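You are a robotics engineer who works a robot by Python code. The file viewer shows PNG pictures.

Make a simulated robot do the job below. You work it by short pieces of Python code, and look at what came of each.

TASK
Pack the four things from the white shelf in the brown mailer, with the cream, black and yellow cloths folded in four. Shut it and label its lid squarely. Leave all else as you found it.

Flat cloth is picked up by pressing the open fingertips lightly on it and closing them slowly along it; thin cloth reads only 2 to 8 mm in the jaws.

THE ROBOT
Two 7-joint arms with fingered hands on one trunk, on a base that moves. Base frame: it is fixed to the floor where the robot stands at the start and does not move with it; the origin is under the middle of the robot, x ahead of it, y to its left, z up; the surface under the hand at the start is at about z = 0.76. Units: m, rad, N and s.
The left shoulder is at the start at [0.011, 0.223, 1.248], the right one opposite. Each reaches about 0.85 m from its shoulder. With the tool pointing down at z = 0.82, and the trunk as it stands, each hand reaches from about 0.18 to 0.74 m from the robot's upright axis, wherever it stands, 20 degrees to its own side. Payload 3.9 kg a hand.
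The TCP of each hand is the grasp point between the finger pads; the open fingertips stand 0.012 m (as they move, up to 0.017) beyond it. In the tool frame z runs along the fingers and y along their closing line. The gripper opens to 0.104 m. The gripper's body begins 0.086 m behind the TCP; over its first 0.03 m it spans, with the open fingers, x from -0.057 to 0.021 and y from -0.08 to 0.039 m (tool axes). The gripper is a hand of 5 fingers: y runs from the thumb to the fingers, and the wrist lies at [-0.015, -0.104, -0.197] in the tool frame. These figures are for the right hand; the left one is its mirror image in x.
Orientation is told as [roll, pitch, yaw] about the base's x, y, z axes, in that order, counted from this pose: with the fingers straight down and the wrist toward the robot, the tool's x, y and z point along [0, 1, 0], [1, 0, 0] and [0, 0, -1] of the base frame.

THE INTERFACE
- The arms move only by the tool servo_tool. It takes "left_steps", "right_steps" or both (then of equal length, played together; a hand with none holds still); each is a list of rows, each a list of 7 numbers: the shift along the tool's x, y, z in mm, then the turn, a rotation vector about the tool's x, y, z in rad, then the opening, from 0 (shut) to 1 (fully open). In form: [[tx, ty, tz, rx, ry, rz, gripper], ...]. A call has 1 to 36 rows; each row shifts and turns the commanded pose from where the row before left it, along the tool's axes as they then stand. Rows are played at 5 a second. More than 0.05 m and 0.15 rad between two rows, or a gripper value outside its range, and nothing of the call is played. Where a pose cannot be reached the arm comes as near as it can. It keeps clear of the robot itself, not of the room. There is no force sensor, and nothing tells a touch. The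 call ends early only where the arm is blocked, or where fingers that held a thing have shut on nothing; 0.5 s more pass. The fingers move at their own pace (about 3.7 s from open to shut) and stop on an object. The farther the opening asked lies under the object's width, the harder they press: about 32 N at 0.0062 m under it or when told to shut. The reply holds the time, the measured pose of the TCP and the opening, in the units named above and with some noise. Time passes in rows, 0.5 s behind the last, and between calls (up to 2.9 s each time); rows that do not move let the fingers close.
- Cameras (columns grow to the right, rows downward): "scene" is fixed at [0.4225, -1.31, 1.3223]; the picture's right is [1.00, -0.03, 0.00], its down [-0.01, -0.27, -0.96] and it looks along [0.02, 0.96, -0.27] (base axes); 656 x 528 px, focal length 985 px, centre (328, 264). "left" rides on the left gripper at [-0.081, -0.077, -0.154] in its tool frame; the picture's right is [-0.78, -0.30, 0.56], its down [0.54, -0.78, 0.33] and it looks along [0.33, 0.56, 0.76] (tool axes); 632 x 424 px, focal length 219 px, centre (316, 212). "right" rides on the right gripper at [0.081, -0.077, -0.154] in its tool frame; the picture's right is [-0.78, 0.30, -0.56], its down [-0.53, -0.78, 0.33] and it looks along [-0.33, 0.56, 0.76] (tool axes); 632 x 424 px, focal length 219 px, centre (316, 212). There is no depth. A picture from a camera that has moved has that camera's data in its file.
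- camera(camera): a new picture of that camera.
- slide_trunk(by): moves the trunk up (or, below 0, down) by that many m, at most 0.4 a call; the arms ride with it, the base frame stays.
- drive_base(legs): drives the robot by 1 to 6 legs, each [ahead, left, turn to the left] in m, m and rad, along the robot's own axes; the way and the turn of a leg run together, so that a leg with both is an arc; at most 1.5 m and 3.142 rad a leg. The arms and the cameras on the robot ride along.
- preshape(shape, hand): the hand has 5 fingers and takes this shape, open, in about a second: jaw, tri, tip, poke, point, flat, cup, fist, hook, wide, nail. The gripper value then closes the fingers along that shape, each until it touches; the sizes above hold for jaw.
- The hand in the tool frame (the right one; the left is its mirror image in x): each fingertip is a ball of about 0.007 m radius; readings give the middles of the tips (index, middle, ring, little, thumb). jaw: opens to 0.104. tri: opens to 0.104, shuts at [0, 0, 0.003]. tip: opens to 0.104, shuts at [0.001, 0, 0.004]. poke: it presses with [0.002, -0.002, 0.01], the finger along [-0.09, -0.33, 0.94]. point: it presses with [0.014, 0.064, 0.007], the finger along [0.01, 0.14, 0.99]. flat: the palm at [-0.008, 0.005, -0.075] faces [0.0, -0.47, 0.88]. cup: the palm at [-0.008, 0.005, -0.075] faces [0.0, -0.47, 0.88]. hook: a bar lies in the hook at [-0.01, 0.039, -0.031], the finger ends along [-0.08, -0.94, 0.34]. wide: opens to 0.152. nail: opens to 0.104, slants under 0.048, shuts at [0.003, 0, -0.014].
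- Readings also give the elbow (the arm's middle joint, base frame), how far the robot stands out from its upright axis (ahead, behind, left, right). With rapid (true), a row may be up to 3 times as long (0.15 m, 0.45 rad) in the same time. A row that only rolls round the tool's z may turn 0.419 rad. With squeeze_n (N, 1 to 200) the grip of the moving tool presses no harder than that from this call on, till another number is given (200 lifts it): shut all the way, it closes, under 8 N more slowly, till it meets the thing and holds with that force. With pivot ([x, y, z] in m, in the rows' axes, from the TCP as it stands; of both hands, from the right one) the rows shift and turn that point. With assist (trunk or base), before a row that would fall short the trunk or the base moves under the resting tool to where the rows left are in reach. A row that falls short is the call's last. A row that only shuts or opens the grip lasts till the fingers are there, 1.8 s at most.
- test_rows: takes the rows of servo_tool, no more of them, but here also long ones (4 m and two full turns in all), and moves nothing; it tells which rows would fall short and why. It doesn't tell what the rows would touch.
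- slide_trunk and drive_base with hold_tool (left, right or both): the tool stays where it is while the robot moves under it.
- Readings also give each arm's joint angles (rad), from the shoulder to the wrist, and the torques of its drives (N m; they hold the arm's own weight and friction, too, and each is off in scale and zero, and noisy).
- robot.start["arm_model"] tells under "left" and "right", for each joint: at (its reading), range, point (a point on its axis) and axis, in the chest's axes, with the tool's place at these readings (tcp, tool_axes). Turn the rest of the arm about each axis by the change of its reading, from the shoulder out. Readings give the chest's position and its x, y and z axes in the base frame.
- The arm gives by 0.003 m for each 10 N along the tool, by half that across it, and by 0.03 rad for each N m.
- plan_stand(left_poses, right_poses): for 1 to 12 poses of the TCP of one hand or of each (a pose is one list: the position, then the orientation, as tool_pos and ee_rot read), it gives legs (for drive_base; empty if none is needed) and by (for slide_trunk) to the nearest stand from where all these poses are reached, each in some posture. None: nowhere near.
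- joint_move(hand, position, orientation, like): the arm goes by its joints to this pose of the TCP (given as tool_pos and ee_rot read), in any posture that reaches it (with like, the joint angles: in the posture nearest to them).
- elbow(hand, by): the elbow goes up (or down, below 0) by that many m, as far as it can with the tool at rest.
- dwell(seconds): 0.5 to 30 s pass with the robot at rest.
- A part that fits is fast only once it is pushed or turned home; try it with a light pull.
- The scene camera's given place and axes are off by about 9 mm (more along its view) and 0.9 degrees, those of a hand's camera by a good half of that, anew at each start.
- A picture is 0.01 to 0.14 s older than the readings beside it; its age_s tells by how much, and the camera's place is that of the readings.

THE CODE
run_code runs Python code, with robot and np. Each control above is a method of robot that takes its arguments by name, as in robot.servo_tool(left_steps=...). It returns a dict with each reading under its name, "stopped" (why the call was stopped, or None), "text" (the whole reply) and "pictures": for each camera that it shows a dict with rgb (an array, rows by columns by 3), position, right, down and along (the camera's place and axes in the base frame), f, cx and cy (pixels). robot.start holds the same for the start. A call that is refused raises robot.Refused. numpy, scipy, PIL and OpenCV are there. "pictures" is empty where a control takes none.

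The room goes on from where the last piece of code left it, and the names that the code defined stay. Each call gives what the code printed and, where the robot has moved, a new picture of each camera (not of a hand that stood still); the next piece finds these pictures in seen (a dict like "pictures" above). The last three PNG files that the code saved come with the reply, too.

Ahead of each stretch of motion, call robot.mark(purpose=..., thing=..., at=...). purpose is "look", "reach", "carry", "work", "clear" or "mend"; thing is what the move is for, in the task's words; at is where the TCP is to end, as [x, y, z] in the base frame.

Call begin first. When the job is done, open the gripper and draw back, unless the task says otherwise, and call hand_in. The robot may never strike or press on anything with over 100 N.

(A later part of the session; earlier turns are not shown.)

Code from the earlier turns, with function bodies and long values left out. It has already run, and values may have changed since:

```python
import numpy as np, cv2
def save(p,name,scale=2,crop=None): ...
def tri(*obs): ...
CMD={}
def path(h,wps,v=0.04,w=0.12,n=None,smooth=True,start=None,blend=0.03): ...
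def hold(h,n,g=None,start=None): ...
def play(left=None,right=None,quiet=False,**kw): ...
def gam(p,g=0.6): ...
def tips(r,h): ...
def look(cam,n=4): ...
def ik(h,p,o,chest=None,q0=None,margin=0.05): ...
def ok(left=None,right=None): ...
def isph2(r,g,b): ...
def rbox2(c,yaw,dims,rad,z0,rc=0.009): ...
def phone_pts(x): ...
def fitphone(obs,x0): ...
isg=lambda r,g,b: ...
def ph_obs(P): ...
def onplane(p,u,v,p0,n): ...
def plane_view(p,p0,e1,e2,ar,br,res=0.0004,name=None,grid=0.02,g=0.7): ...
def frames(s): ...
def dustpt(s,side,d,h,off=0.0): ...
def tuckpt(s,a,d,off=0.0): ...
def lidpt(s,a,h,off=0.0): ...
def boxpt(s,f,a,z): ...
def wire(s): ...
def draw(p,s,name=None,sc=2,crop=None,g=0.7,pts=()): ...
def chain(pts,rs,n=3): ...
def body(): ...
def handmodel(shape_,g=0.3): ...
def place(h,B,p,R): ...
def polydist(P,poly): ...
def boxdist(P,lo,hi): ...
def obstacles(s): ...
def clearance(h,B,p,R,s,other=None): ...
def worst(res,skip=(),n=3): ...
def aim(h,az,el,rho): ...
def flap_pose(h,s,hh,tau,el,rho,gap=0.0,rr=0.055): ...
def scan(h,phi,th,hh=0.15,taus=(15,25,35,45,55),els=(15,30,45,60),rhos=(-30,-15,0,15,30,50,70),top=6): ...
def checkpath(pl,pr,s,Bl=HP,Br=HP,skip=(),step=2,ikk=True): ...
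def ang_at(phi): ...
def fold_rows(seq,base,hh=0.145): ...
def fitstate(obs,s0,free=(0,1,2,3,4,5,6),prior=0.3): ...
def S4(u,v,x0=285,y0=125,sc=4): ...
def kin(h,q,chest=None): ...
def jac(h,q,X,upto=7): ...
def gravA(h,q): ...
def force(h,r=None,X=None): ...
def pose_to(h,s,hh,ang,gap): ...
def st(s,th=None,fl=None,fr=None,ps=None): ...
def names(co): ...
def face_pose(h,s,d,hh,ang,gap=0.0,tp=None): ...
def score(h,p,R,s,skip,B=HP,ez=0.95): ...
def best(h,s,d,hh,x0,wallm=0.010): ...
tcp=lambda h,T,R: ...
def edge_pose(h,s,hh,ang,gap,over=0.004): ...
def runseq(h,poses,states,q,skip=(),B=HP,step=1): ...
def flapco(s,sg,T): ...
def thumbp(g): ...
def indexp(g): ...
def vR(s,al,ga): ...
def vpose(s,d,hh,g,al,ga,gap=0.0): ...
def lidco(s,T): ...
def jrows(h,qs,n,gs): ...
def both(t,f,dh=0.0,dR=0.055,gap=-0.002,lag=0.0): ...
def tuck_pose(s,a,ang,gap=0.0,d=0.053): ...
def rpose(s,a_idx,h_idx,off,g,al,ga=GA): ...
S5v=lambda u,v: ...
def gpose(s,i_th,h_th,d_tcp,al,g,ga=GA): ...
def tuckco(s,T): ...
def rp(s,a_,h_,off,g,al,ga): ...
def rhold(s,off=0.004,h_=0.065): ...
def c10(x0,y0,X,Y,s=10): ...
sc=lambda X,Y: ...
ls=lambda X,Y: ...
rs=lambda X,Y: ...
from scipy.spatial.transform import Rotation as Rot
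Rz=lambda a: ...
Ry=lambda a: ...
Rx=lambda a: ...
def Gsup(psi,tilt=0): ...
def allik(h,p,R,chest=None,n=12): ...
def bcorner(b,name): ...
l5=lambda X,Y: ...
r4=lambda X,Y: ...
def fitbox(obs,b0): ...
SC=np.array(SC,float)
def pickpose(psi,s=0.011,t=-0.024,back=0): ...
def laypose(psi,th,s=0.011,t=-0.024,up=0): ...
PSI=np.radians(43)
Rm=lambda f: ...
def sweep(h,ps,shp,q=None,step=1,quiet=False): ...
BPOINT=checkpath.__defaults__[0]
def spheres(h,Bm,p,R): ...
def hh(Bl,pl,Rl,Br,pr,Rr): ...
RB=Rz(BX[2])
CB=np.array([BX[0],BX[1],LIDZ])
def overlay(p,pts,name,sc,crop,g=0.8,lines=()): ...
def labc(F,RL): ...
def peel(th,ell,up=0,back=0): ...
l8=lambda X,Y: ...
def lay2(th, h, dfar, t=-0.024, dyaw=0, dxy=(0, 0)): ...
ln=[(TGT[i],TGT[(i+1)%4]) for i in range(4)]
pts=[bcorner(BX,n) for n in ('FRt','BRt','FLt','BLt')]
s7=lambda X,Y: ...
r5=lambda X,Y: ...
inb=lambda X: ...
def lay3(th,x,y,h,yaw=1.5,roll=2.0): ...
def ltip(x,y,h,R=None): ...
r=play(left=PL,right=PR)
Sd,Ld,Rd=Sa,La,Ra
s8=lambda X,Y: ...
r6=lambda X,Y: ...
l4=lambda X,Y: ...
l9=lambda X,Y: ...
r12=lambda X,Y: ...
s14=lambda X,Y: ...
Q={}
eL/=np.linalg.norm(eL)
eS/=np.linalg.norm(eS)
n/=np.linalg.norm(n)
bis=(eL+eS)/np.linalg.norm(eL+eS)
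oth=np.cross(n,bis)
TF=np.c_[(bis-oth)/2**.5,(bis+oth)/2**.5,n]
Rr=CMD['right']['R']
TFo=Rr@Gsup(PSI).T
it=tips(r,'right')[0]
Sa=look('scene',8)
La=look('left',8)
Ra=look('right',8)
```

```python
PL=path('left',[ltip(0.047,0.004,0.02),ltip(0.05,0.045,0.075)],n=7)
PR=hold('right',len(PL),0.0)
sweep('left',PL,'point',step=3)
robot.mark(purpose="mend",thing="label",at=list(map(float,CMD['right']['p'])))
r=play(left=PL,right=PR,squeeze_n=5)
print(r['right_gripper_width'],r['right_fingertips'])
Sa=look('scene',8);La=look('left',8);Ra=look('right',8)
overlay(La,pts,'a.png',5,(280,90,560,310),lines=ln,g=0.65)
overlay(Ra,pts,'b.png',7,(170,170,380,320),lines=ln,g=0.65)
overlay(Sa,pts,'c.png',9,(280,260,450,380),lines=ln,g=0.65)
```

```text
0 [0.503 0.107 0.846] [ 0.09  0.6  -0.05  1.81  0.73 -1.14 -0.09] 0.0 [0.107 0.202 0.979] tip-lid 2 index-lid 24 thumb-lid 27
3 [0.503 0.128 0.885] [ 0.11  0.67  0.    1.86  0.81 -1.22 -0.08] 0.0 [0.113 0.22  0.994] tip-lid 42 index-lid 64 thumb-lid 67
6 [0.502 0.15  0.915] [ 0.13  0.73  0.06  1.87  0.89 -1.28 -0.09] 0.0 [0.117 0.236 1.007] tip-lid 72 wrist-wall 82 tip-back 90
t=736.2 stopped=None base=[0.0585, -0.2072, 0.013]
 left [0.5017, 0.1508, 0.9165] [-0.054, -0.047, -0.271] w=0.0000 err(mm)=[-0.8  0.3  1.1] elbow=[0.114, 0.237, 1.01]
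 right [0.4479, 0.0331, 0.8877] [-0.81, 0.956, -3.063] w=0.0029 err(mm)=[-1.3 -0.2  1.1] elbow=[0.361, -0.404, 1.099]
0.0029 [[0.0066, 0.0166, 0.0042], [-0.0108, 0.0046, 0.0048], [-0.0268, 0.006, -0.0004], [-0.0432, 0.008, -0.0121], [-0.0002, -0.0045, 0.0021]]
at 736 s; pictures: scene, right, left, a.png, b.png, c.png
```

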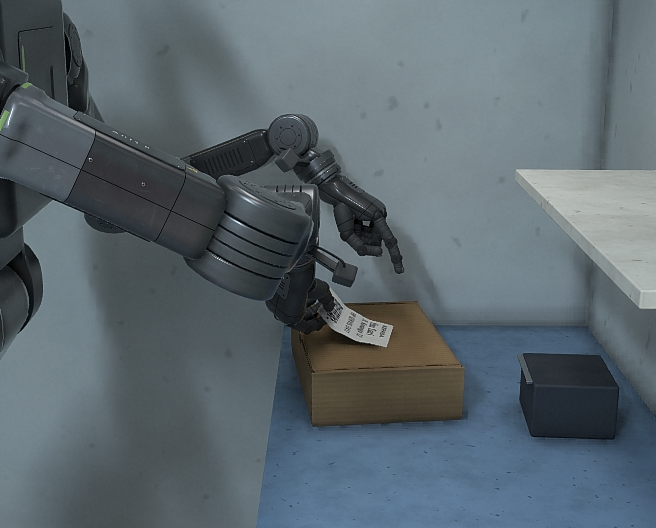

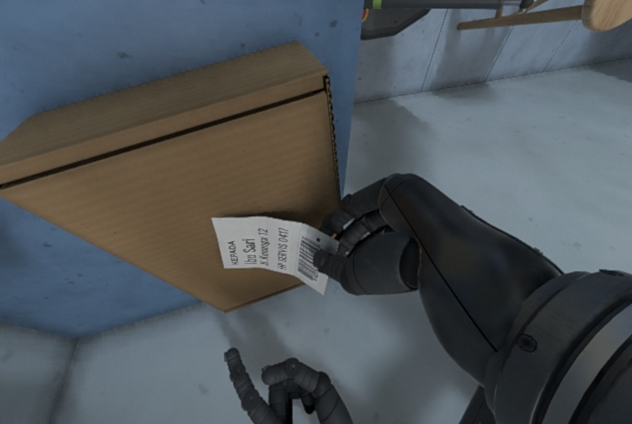

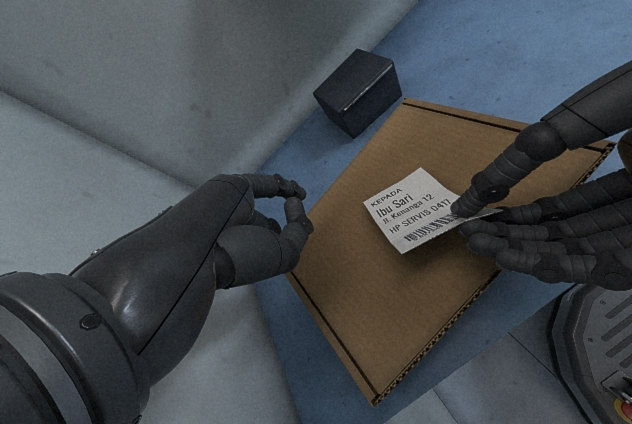

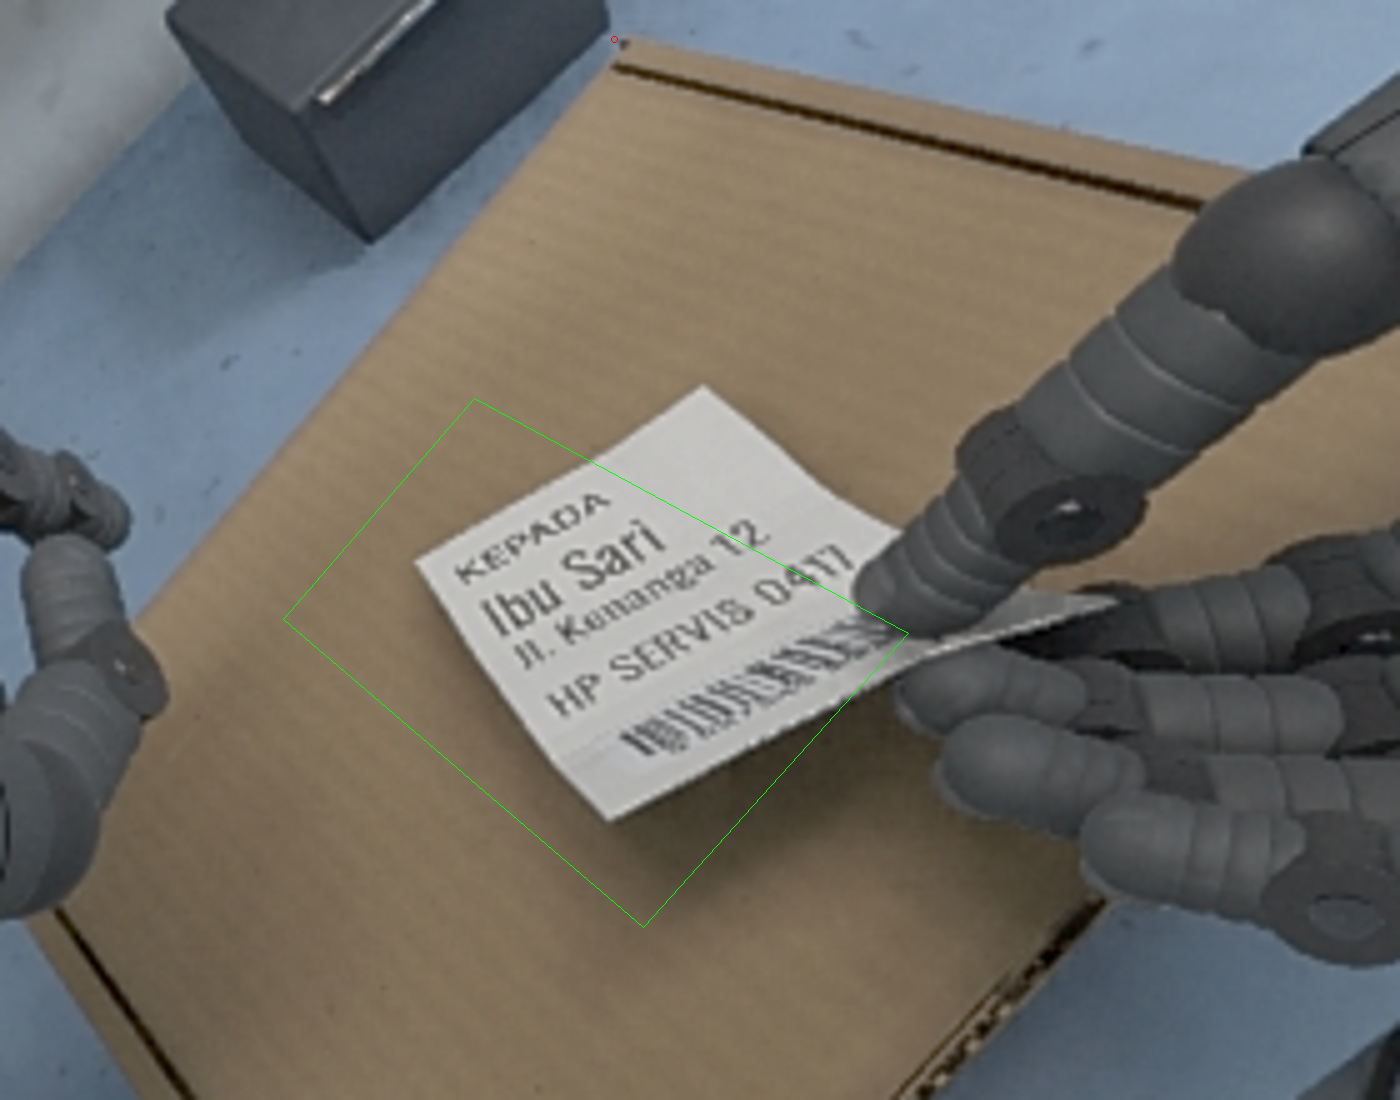

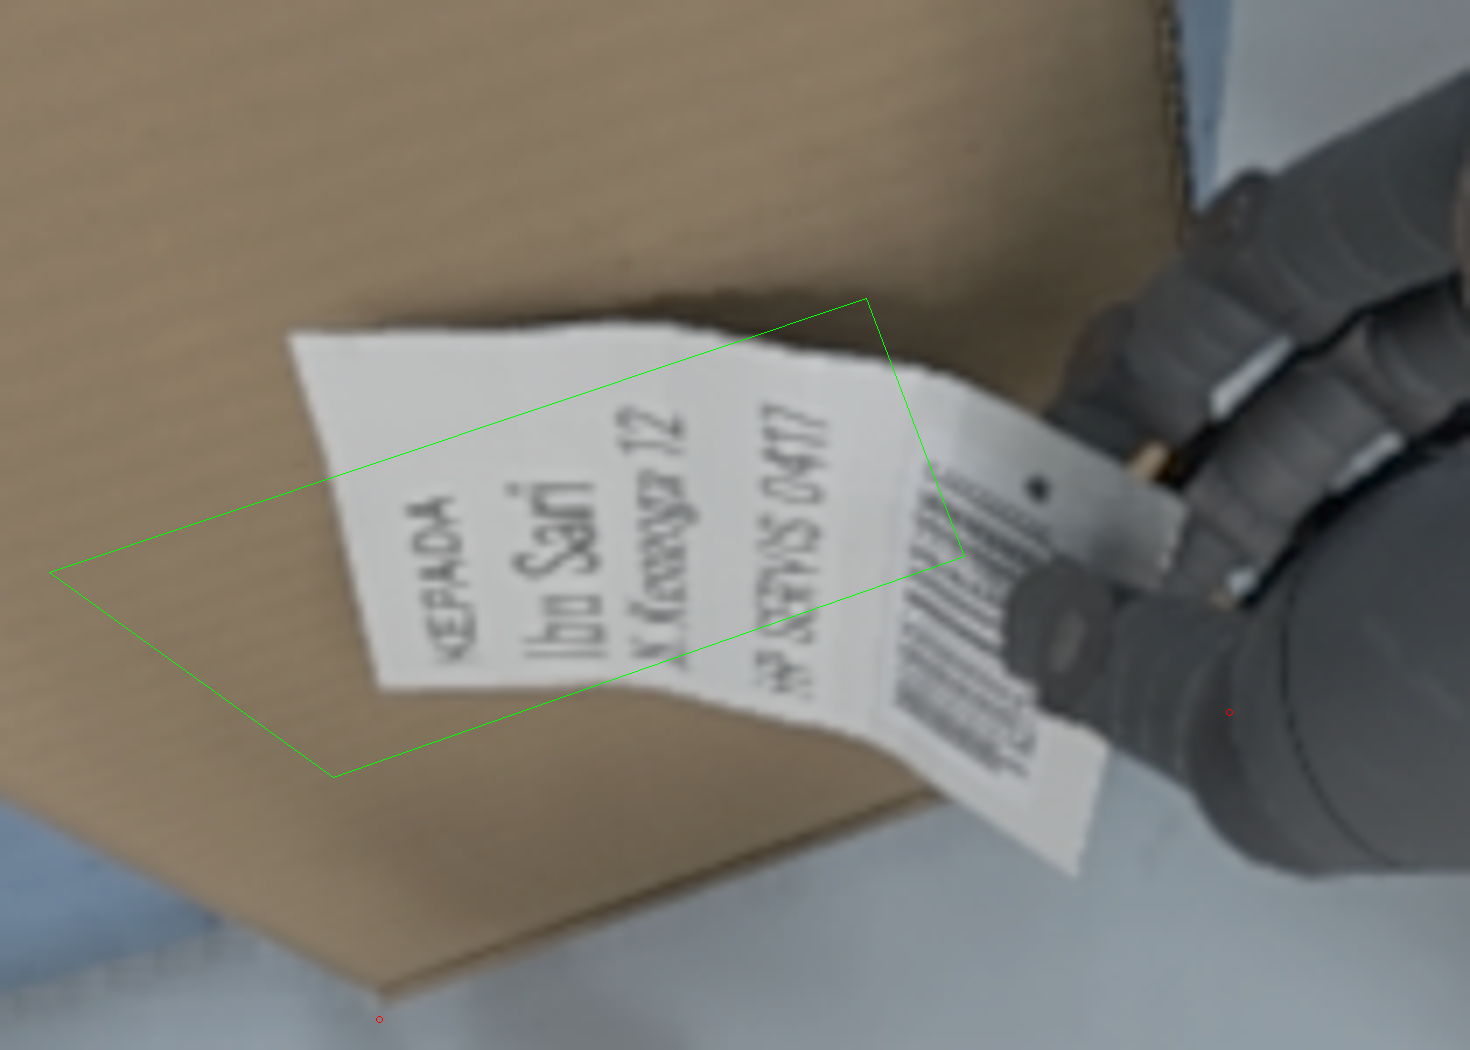

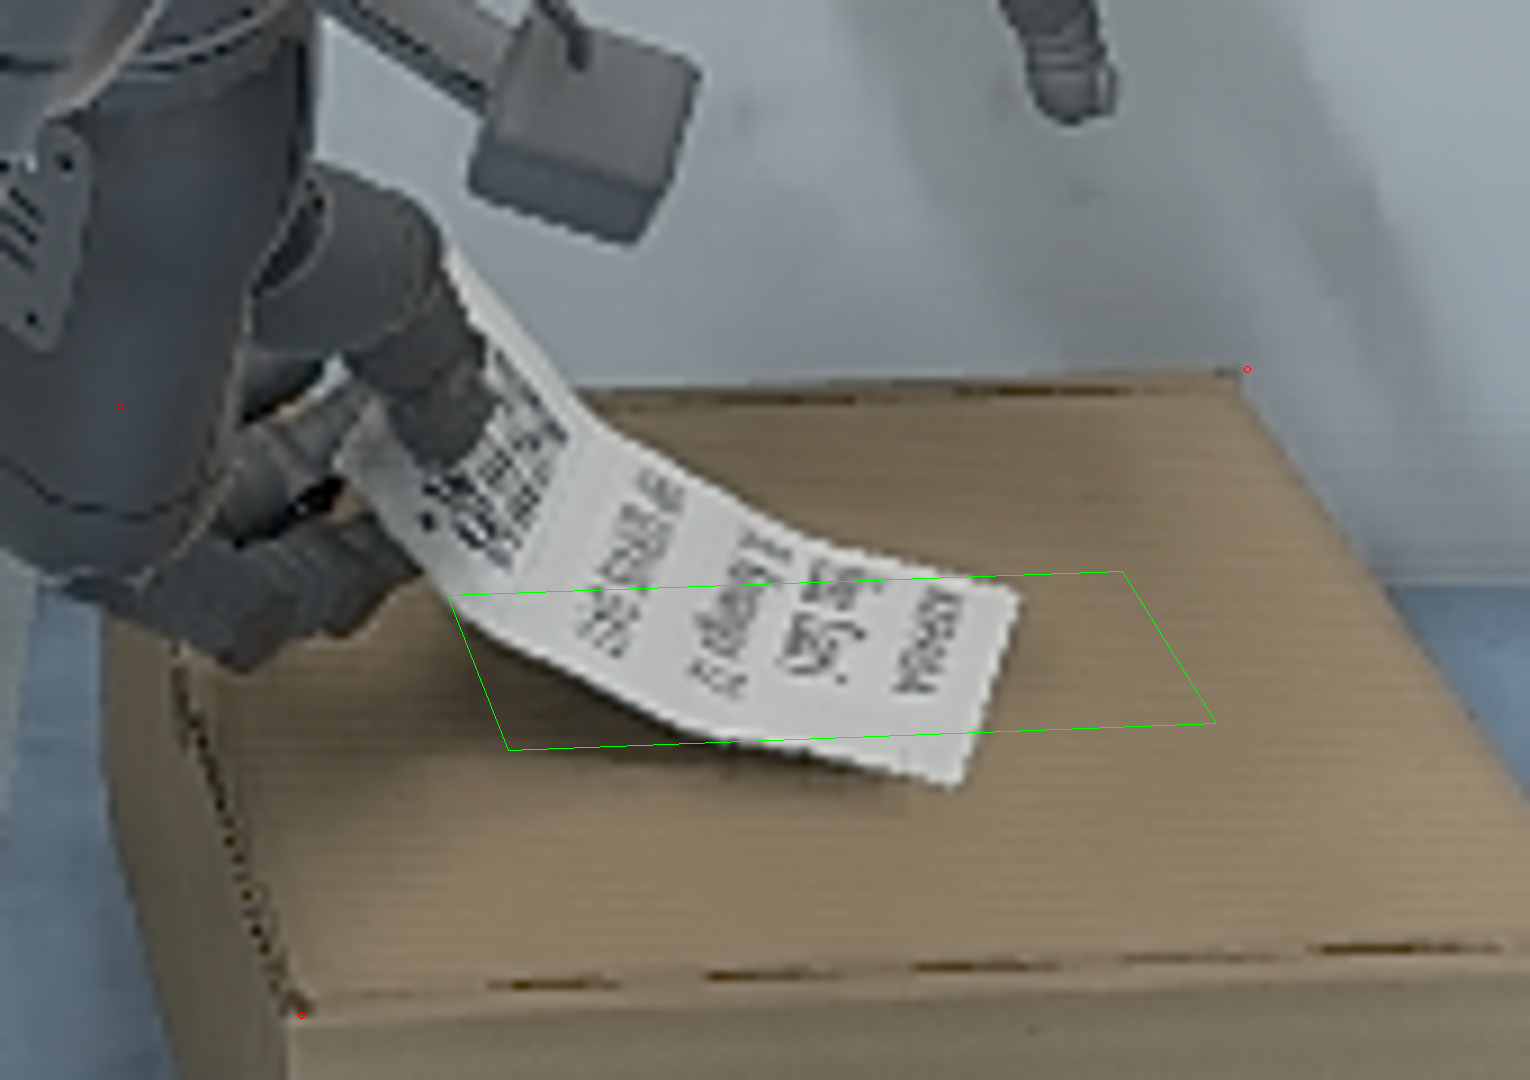

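```python
Se,Le,Re=Sa,La,Ra
s9=lambda X,Y:(Se,280+X/9,260+Y/9); r7=lambda X,Y:(Re,170+X/7,170+Y/7); l5=lambda X,Y:(Le,280+X/5,90+Y/5)
Q={}
Q['farR']=tri(s9(958,790),r7(286,334),l5(704,383))
Q['farL']=tri(s9(1022,592),r7(378,690),l5(413,562))
Q['frR']=tri(s9(330,462),r7(1188,510),l5(1130,598))
Q['frL']=tri(r7(1077,879),l5(609,822))
Q['k1R']=tri(s9(475,635),r7(935,373))
Q['k1L']=tri(s9(600,420),r7(880,745),l5(550,760))
Q['k2R']=tri(s9(700,735),r7(650,320),l5(830,492))
Q['k2L']=tri(s9(815,543),r7(640,685))
for k,v in Q.items(): print(k,inb(v[0]),np.round(v[1],1).tolist())
print('tips',[inb(t) for t in tips(r,'right')])
def frame4(a,b,c,d):  # frontR, frontL, farR, farL
    eL=(c+d-a-b); eL/=np.linalg.norm(eL); eS=(b+d-a-c); eS/=np.linalg.norm(eS)
    n=np.cross(eL,eS); n/=np.linalg.norm(n); bis=(eL+eS)/np.linalg.norm(eL+eS); oth=np.cross(n,bis)
    return np.c_[(bis-oth)/2**.5,(bis+oth)/2**.5,n]
G=lambda k:Q[k][0]
for nm,ks in (('front',('frR','frL','k1R','k1L')),('mid',('k1R','k1L','k2R','k2L')),('far',('k2R','k2L','farR','farL')),('all',('frR','frL','farR','farL'))):
    F_=frame4(*map(G,ks)); print(nm,np.degrees(Rot.from_matrix(RB.T@F_).as_euler('ZXY')),'short axis',np.round(RB.T@F_[:,1],2))
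for a,b in (('frR','frL'),('k1R','k1L'),('k2R','k2L'),('farR','farL')):
    d=RB.T@(G(b)-G(a)); print(a,round(np.linalg.norm(d),4),'yaw',np.degrees(np.arctan2(-d[0],d[1])).round(1),'tilt',np.degrees(np.arcsin(d[2]/np.linalg.norm(d))).round(1))
```

```text
farR [ 0.01   -0.0665  0.0007] [[-0.0, 0.2], [-0.2, 0.6], [0.2, 0.0]]
farL [0.0341 0.0066 0.0071] [[0.0, 0.5], [0.3, 0.7], [0.1, -0.2]]
frR [-0.0869 -0.041   0.0499] [[-0.2, 0.3], [0.7, 0.1], [-1.4, -0.7]]
frL [-0.0593  0.0294  0.0626] [[0.2, -0.2], [-0.4, -0.3]]
k1R [-0.0636 -0.046   0.0223] [[0.3, 0.1], [0.5, 0.0]]
k1L [-0.0351  0.0257  0.034 ] [[-0.8, 0.0], [-1.0, 0.4], [0.1, -0.0]]
k2R [-0.0302 -0.0541  0.0065] [[-0.7, 0.6], [-0.7, 1.1], [0.0, -0.3]]
k2L [0.001  0.0255 0.0105] [[-1.0, 0.5], [-1.2, 1.0]]
tips [array([-0.0744, -0.0313,  0.0332]), array([-0.0771, -0.0188,  0.05  ]), array([-0.0902, -0.0112,  0.0577]), array([-0.1075, -0.008 ,  0.0675]), array([-0.0674, -0.0283,  0.0541])]
front [-21.4402   9.1739  50.2292] short axis [0.36 0.92 0.16]
mid [-17.1966   8.1059  30.5995] short axis [0.29 0.95 0.14]
far [-21.7312   3.4814   6.4852] short axis [0.37 0.93 0.06]
all [-19.1349   7.4772  28.4495] short axis [0.33 0.94 0.13]
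frR 0.0766 yaw -21.4 tilt 9.5
k1R 0.078 yaw -21.7 tilt 8.6
k2R 0.0856 yaw -21.4 tilt 2.7
farR 0.0773 yaw -18.3 tilt 4.7
at 736 s; pictures: none, as the robot has not moved
```

```python
Ff=RB@Rot.from_euler('ZXY',[-21.0,8.5,50.0],degrees=True).as_matrix()
pR_=CMD['right']['p'].copy(); Rr=CMD['right']['R'].copy()
off=np.array(r['right_tool_pos'])-pR_
G2=Ff.T@Rr; cT=Rr.T@(G('frR')-(pR_+off))
def lay4(th,x,y,h,yaw=0,roll=0):
    R=RB@Rz(np.radians(yaw))@Rx(np.radians(roll))@Ry(np.radians(th))@G2
    return CB+RB@np.array([x,y,h])-R@cT,R
print(inb(lay4(50,-0.087,-0.041,0.05,-21,8.5)[0]),inb(pR_))
wp=[lay4(36,-0.083,-0.041,0.072,-18,6)+(0.0,),lay4(24,-0.06,-0.039,0.086,-6,2)+(0.0,),lay4(24,-0.040,-0.038,0.082,0,0)+(0.0,)]
PR=path('right',wp,v=0.012,w=0.07,blend=0.01)
print(len(PR)); qq=sweep('right',PR,'jaw',step=2)
print([hh(BPOINT,CMD['left']['p'],CMD['left']['R'],handmodel('jaw',0.1),x[0],x[1])[0] for x in PR])
for th,h in ((35,0.05),(40,0.048),(45,0.048),(50,0.046),(55,0.046),(60,0.045)):
    p,R=lay4(th,-0.043,-0.038,h)
    print(th,h,inb(p),worst(clearance('right',handmodel('jaw',0.2),p,R,SC)),ik('right',p,R,q0=qq))
print(ok(right=PR))
```

```text
[-0.0712 -0.0299  0.0513] [-0.0697 -0.0299  0.0501]
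11
0 [0.449 0.033 0.89 ] [ 1.12 -0.02 -1.64  1.45  1.05 -0.84 -2.29] 0.0 [ 0.363 -0.4    1.101] fingers-lid 21 fingers-tuck 22 fingers-front 22
2 [0.45  0.034 0.902] [ 1.15 -0.04 -1.67  1.5   0.92 -0.91 -2.21] 0.0 [ 0.367 -0.394  1.111] fingers-lid 31 fingers-tuck 33 fingers-front 33
4 [0.454 0.035 0.914] [ 1.19 -0.06 -1.7   1.53  0.84 -0.96 -2.19] 0.0 [ 0.371 -0.387  1.122] fingers-lid 42 fingers-tuck 43 fingers-front 44
6 [0.463 0.038 0.921] [ 1.23 -0.07 -1.73  1.51  0.84 -0.95 -2.29] 0.0 [ 0.375 -0.383  1.135] fingers-lid 48 fingers-tuck 51 fingers-front 52
8 [0.474 0.042 0.925] [ 1.27 -0.08 -1.76  1.48  0.87 -0.92 -2.41] 0.0 [ 0.379 -0.38   1.147] fingers-lid 52 fingers-tuck 55 fingers-front 56
10 [0.488 0.045 0.922] [ 1.29 -0.09 -1.76  1.39  0.99 -0.86 -2.6 ] 0.0 [ 0.38  -0.377  1.153] fingers-lid 51 fingers-tuck 56 fingers-front 57
[105, 102, 99, 96, 92, 88, 84, 80, 75, 70, 68]
35 0.05 [-0.0323 -0.022   0.0517] fingers-lid 15 tip-lid 19 fingers-tuck 26 (array([ 1.2157, -0.119 , -1.696 ,  1.2308,  1.2384, -0.8851, -2.8319]), 0.0, 0.0, array([ 0.3713, -0.3682,  1.1313]))
40 0.048 [-0.0322 -0.022   0.0488] fingers-lid 14 tip-lid 16 fingers-tuck 27 (array([ 1.1884, -0.1347, -1.6349,  1.1591,  1.3339, -0.9451, -2.9313]), 0.0, 0.0, array([ 0.3676, -0.363 ,  1.1246]))
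45 0.048 [-0.0322 -0.022   0.0478] fingers-lid 15 tip-lid 17 fingers-tuck 31 (array([ 1.286 , -0.1621, -1.7636,  1.1101,  1.5705, -0.8817, -2.952 ]), 2.0, 0.021, array([ 0.3756, -0.3544,  1.1522]))
50 0.046 [-0.0322 -0.022   0.0449] fingers-lid 15 tip-lid 15 fingers-tuck 32 (array([ 1.2458, -0.1689, -1.6939,  1.0747,  1.5708, -0.9574, -2.952 ]), 5.7, 0.057, array([ 0.3715, -0.3521,  1.1415]))
55 0.046 [-0.0323 -0.022   0.044 ] fingers-lid 15 tip-lid 15 fingers-tuck 34 (array([ 1.209 , -0.1785, -1.6195,  1.0367,  1.5709, -1.0365, -2.952 ]), 9.3, 0.09, array([ 0.3672, -0.3489,  1.1321]))
60 0.045 [-0.0326 -0.022   0.042 ] fingers-lid 15 tip-lid 15 fingers-tuck 35 (array([ 1.1737, -0.1921, -1.5477,  0.9932,  1.571 , -1.1107, -2.952 ]), 13.1, 0.12, array([ 0.3624, -0.3447,  1.1234]))
True
at 736 s; pictures: scene
```

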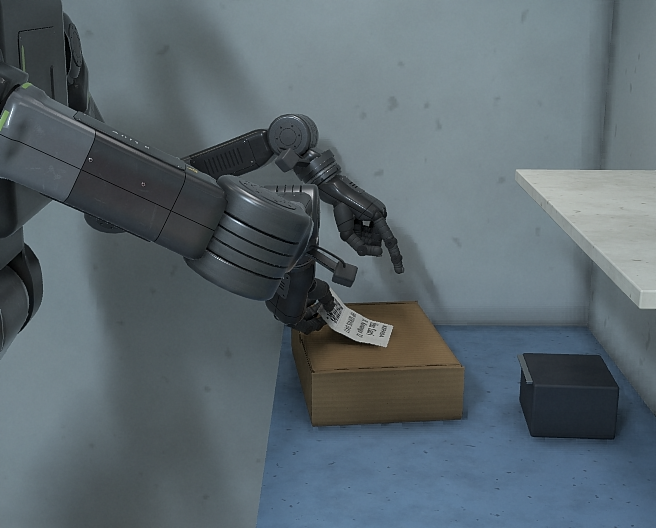

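```python
robot.mark(purpose="mend",thing="label",at=list(map(float,PR[-1][0])))
r=play(right=PR)
print(r['right_gripper_width'],r['right_fingertips'],r['right_joint angles'])
Sa=look('scene',8);La=look('left',8);Ra=look('right',8)
overlay(La,pts,'a.png',5,(280,90,560,310),lines=ln,g=0.65)
overlay(Ra,pts,'b.png',7,(170,160,380,320),lines=ln,g=0.65)
overlay(Sa,pts,'c.png',9,(280,250,450,380),lines=ln,g=0.65)
```

```text
t=738.8 stopped=None base=[0.0585, -0.2072, 0.013]
 right [0.4869, 0.0445, 0.9229] [0.098, 1.223, -1.906] w=0.0023 err(mm)=[-1.2 -0.8  0.7] elbow=[0.373, -0.385, 1.13]
0.0023 [[0.0066, 0.0166, 0.0042], [-0.0108, 0.0046, 0.0048], [-0.0268, 0.006, -0.0004], [-0.0427, 0.0066, -0.0116], [-0.0002, -0.0027, 0.0023]] [1.215, -0.073, -1.66, 1.408, 0.934, -0.939, -2.66]
at 739 s; pictures: scene, right, a.png, b.png, c.png
```

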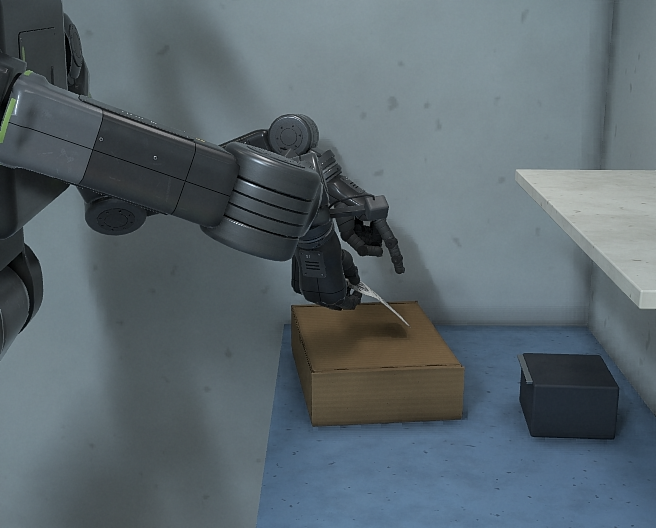

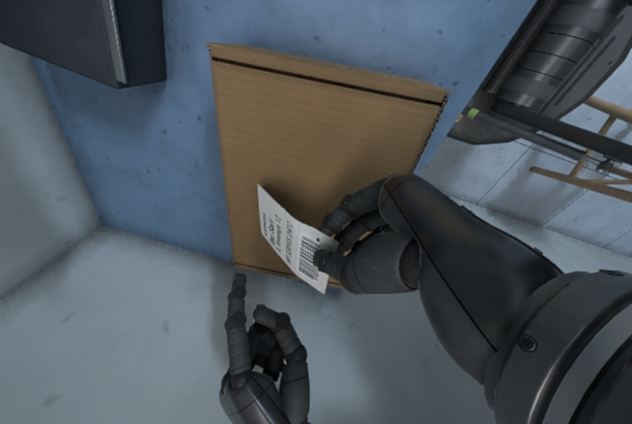

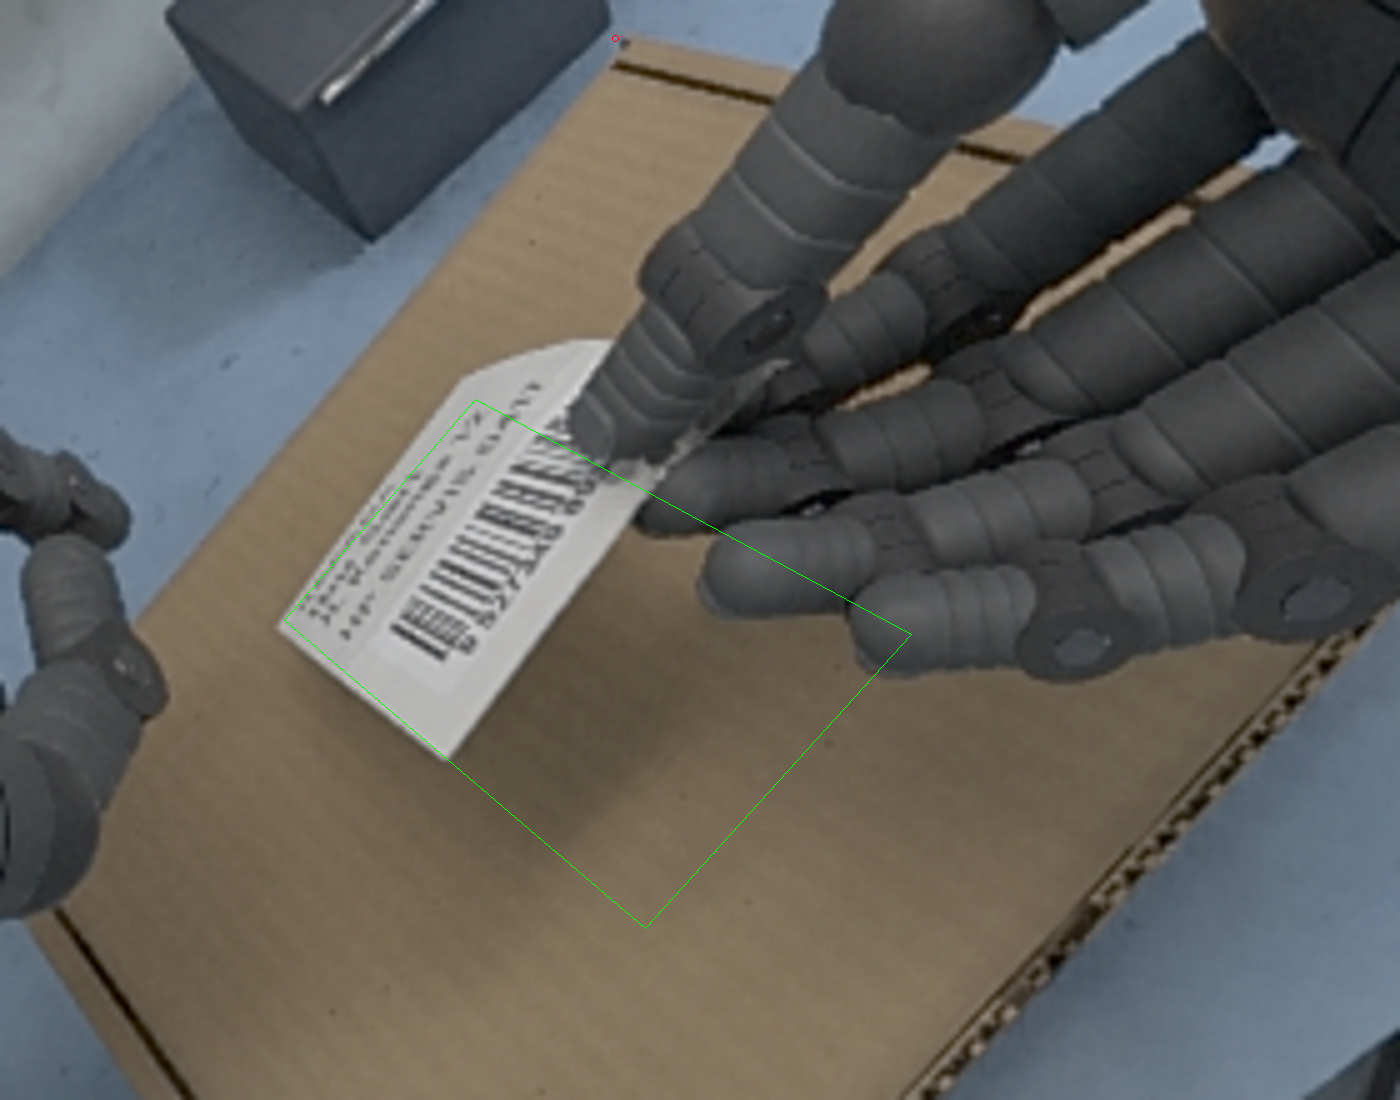

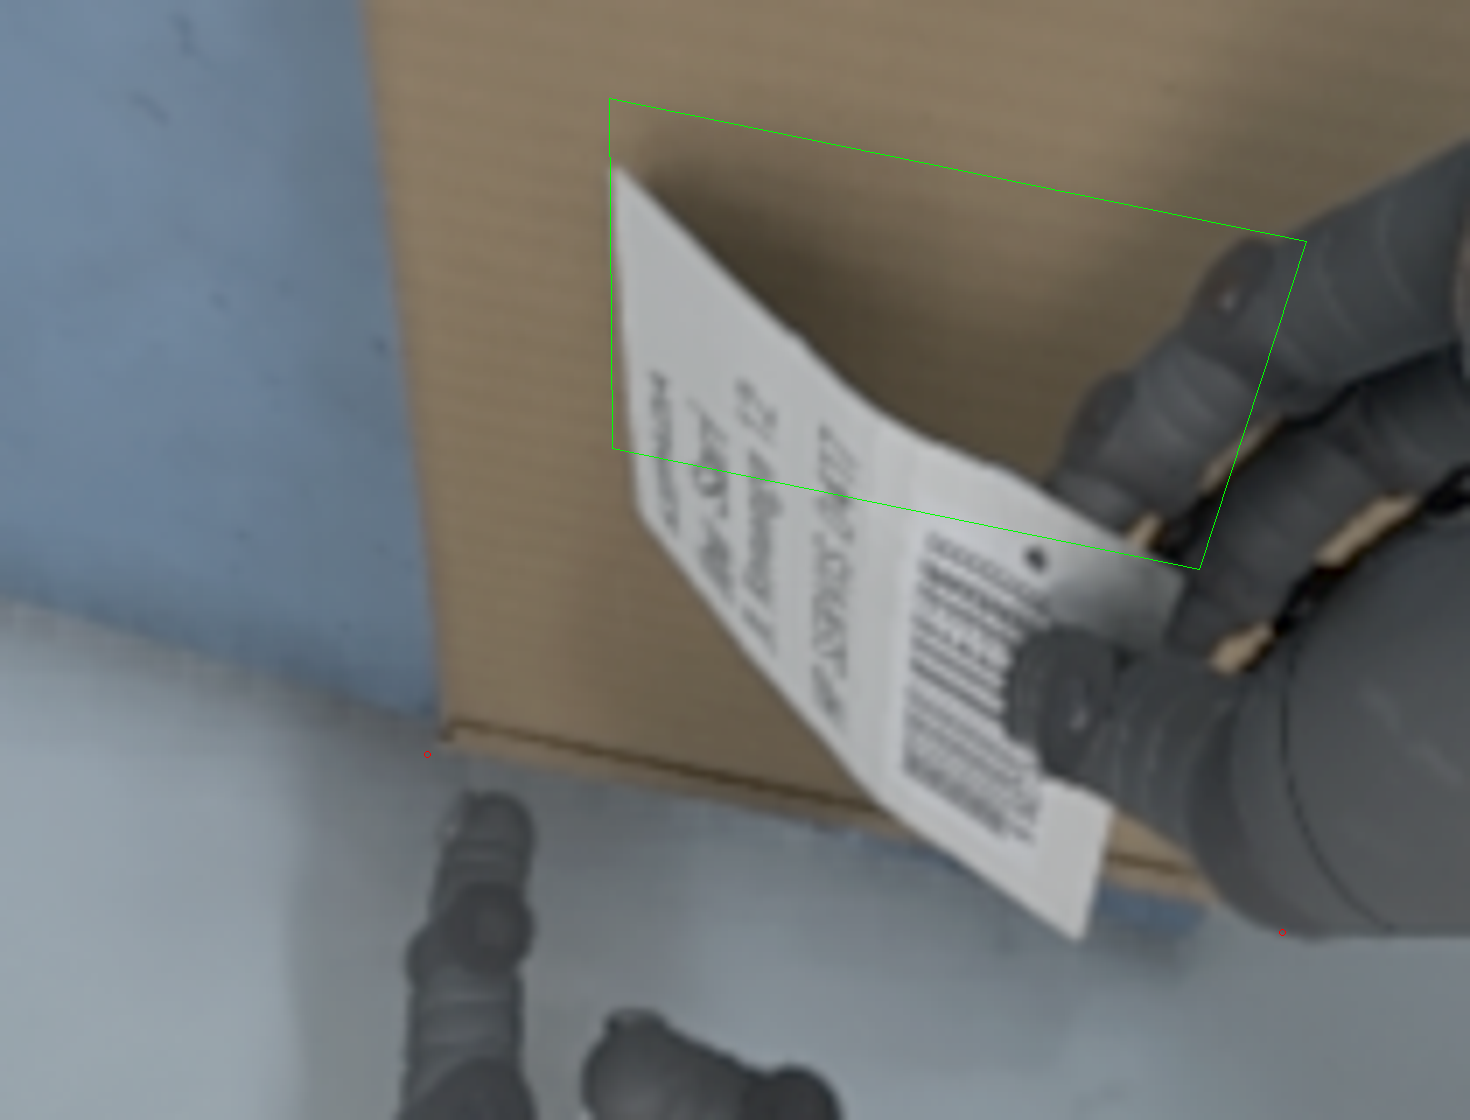

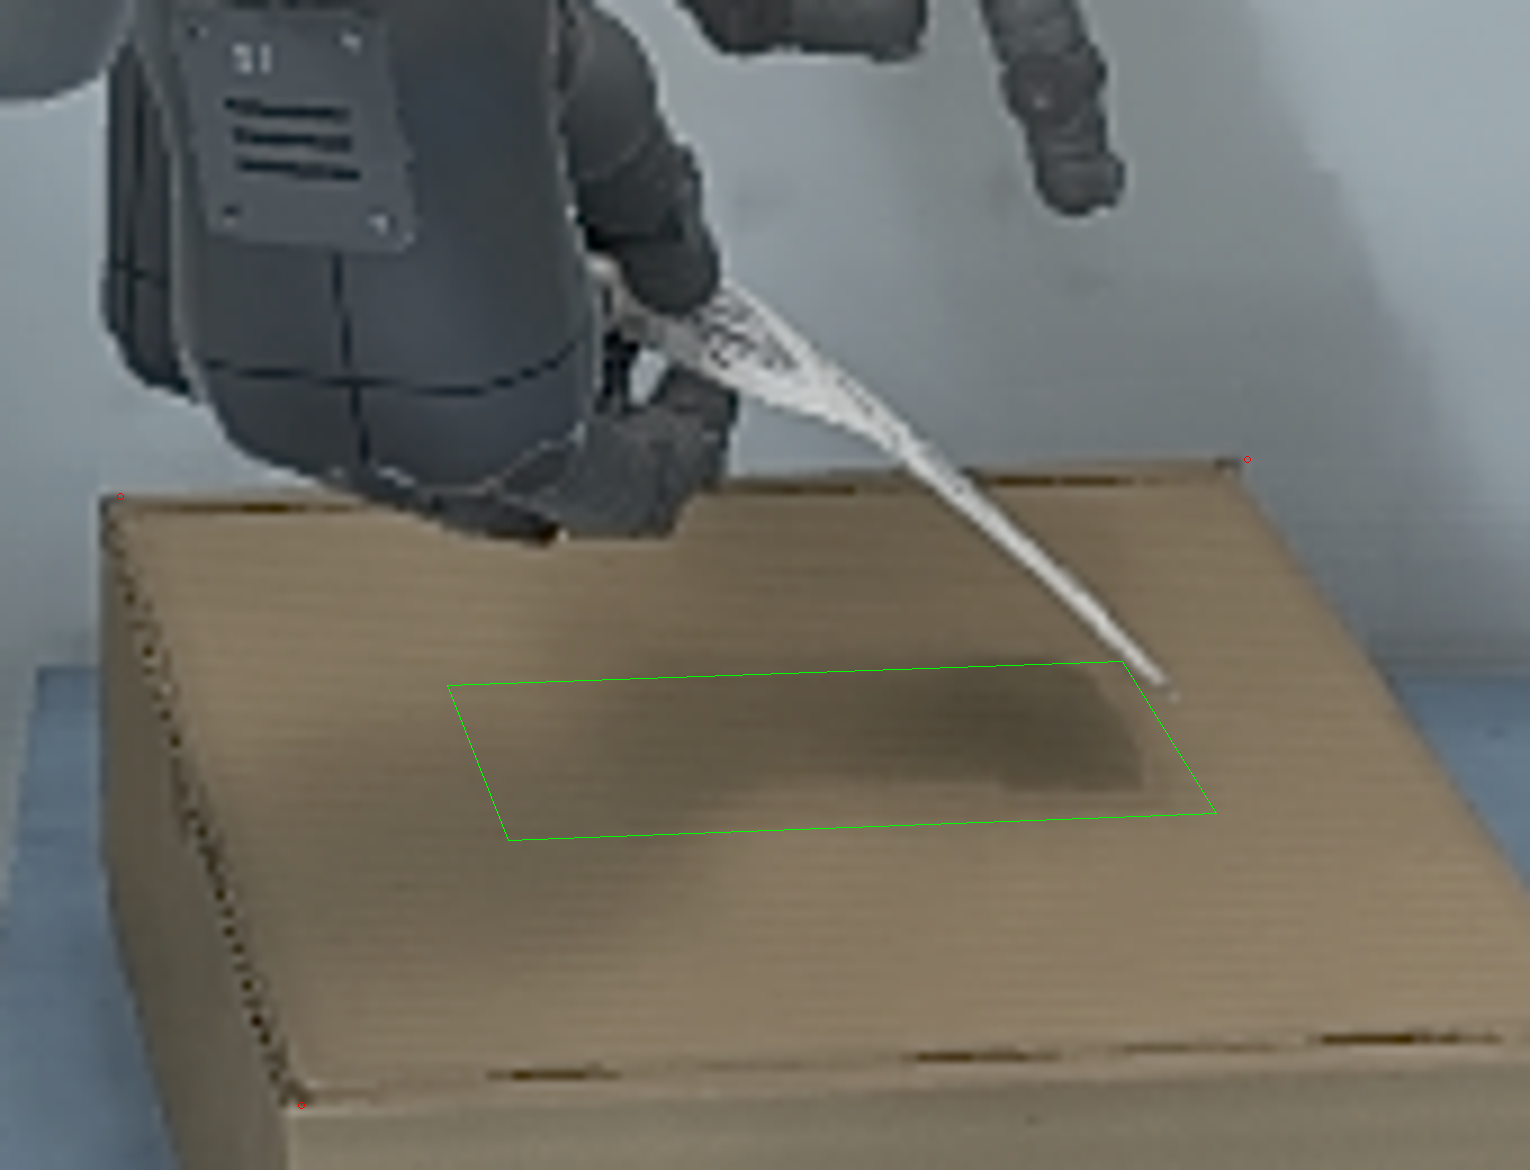

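```python
Sf,Lf,Rf=Sa,La,Ra
s9=lambda X,Y:(Sf,280+X/9,250+Y/9); r7=lambda X,Y:(Rf,170+X/7,160+Y/7); l5=lambda X,Y:(Lf,280+X/5,90+Y/5)
save(gam(Sf,0.7),'a.png',7,crop=(280,285,480,440))
save(gam(Rf,0.7),'b.png',5,crop=(190,30,470,290))
save(gam(Lf,0.7),'c.png',4,crop=(280,80,632,424))
Q={}
Q['farR']=tri(s9(1178,698),r7(610,162),l5(462,376))
Q['farL']=tri(r7(637,510),l5(276,628))
Q['frR']=tri(r7(1185,575),l5(790,360))
Q['frL']=tri(r7(1081,941),l5(445,762))
for k,v in Q.items(): print(k,inb(v[0]),np.round(v[1],1).tolist())
```

```text
farR [ 0.0514 -0.0363  0.0183] [[0.2, 0.6], [-0.3, 1.3], [0.7, -0.4]]
farL [0.0488 0.0409 0.0121] [[-0.2, 0.1], [0.2, 0.1]]
frR [-0.0409 -0.0384  0.0817] [[-0.1, 0.0], [0.1, 0.0]]
frL [-0.0425  0.0386  0.0827] [[-0.1, 0.0], [0.1, 0.0]]
at 739 s; pictures: a.png, b.png, c.png
```

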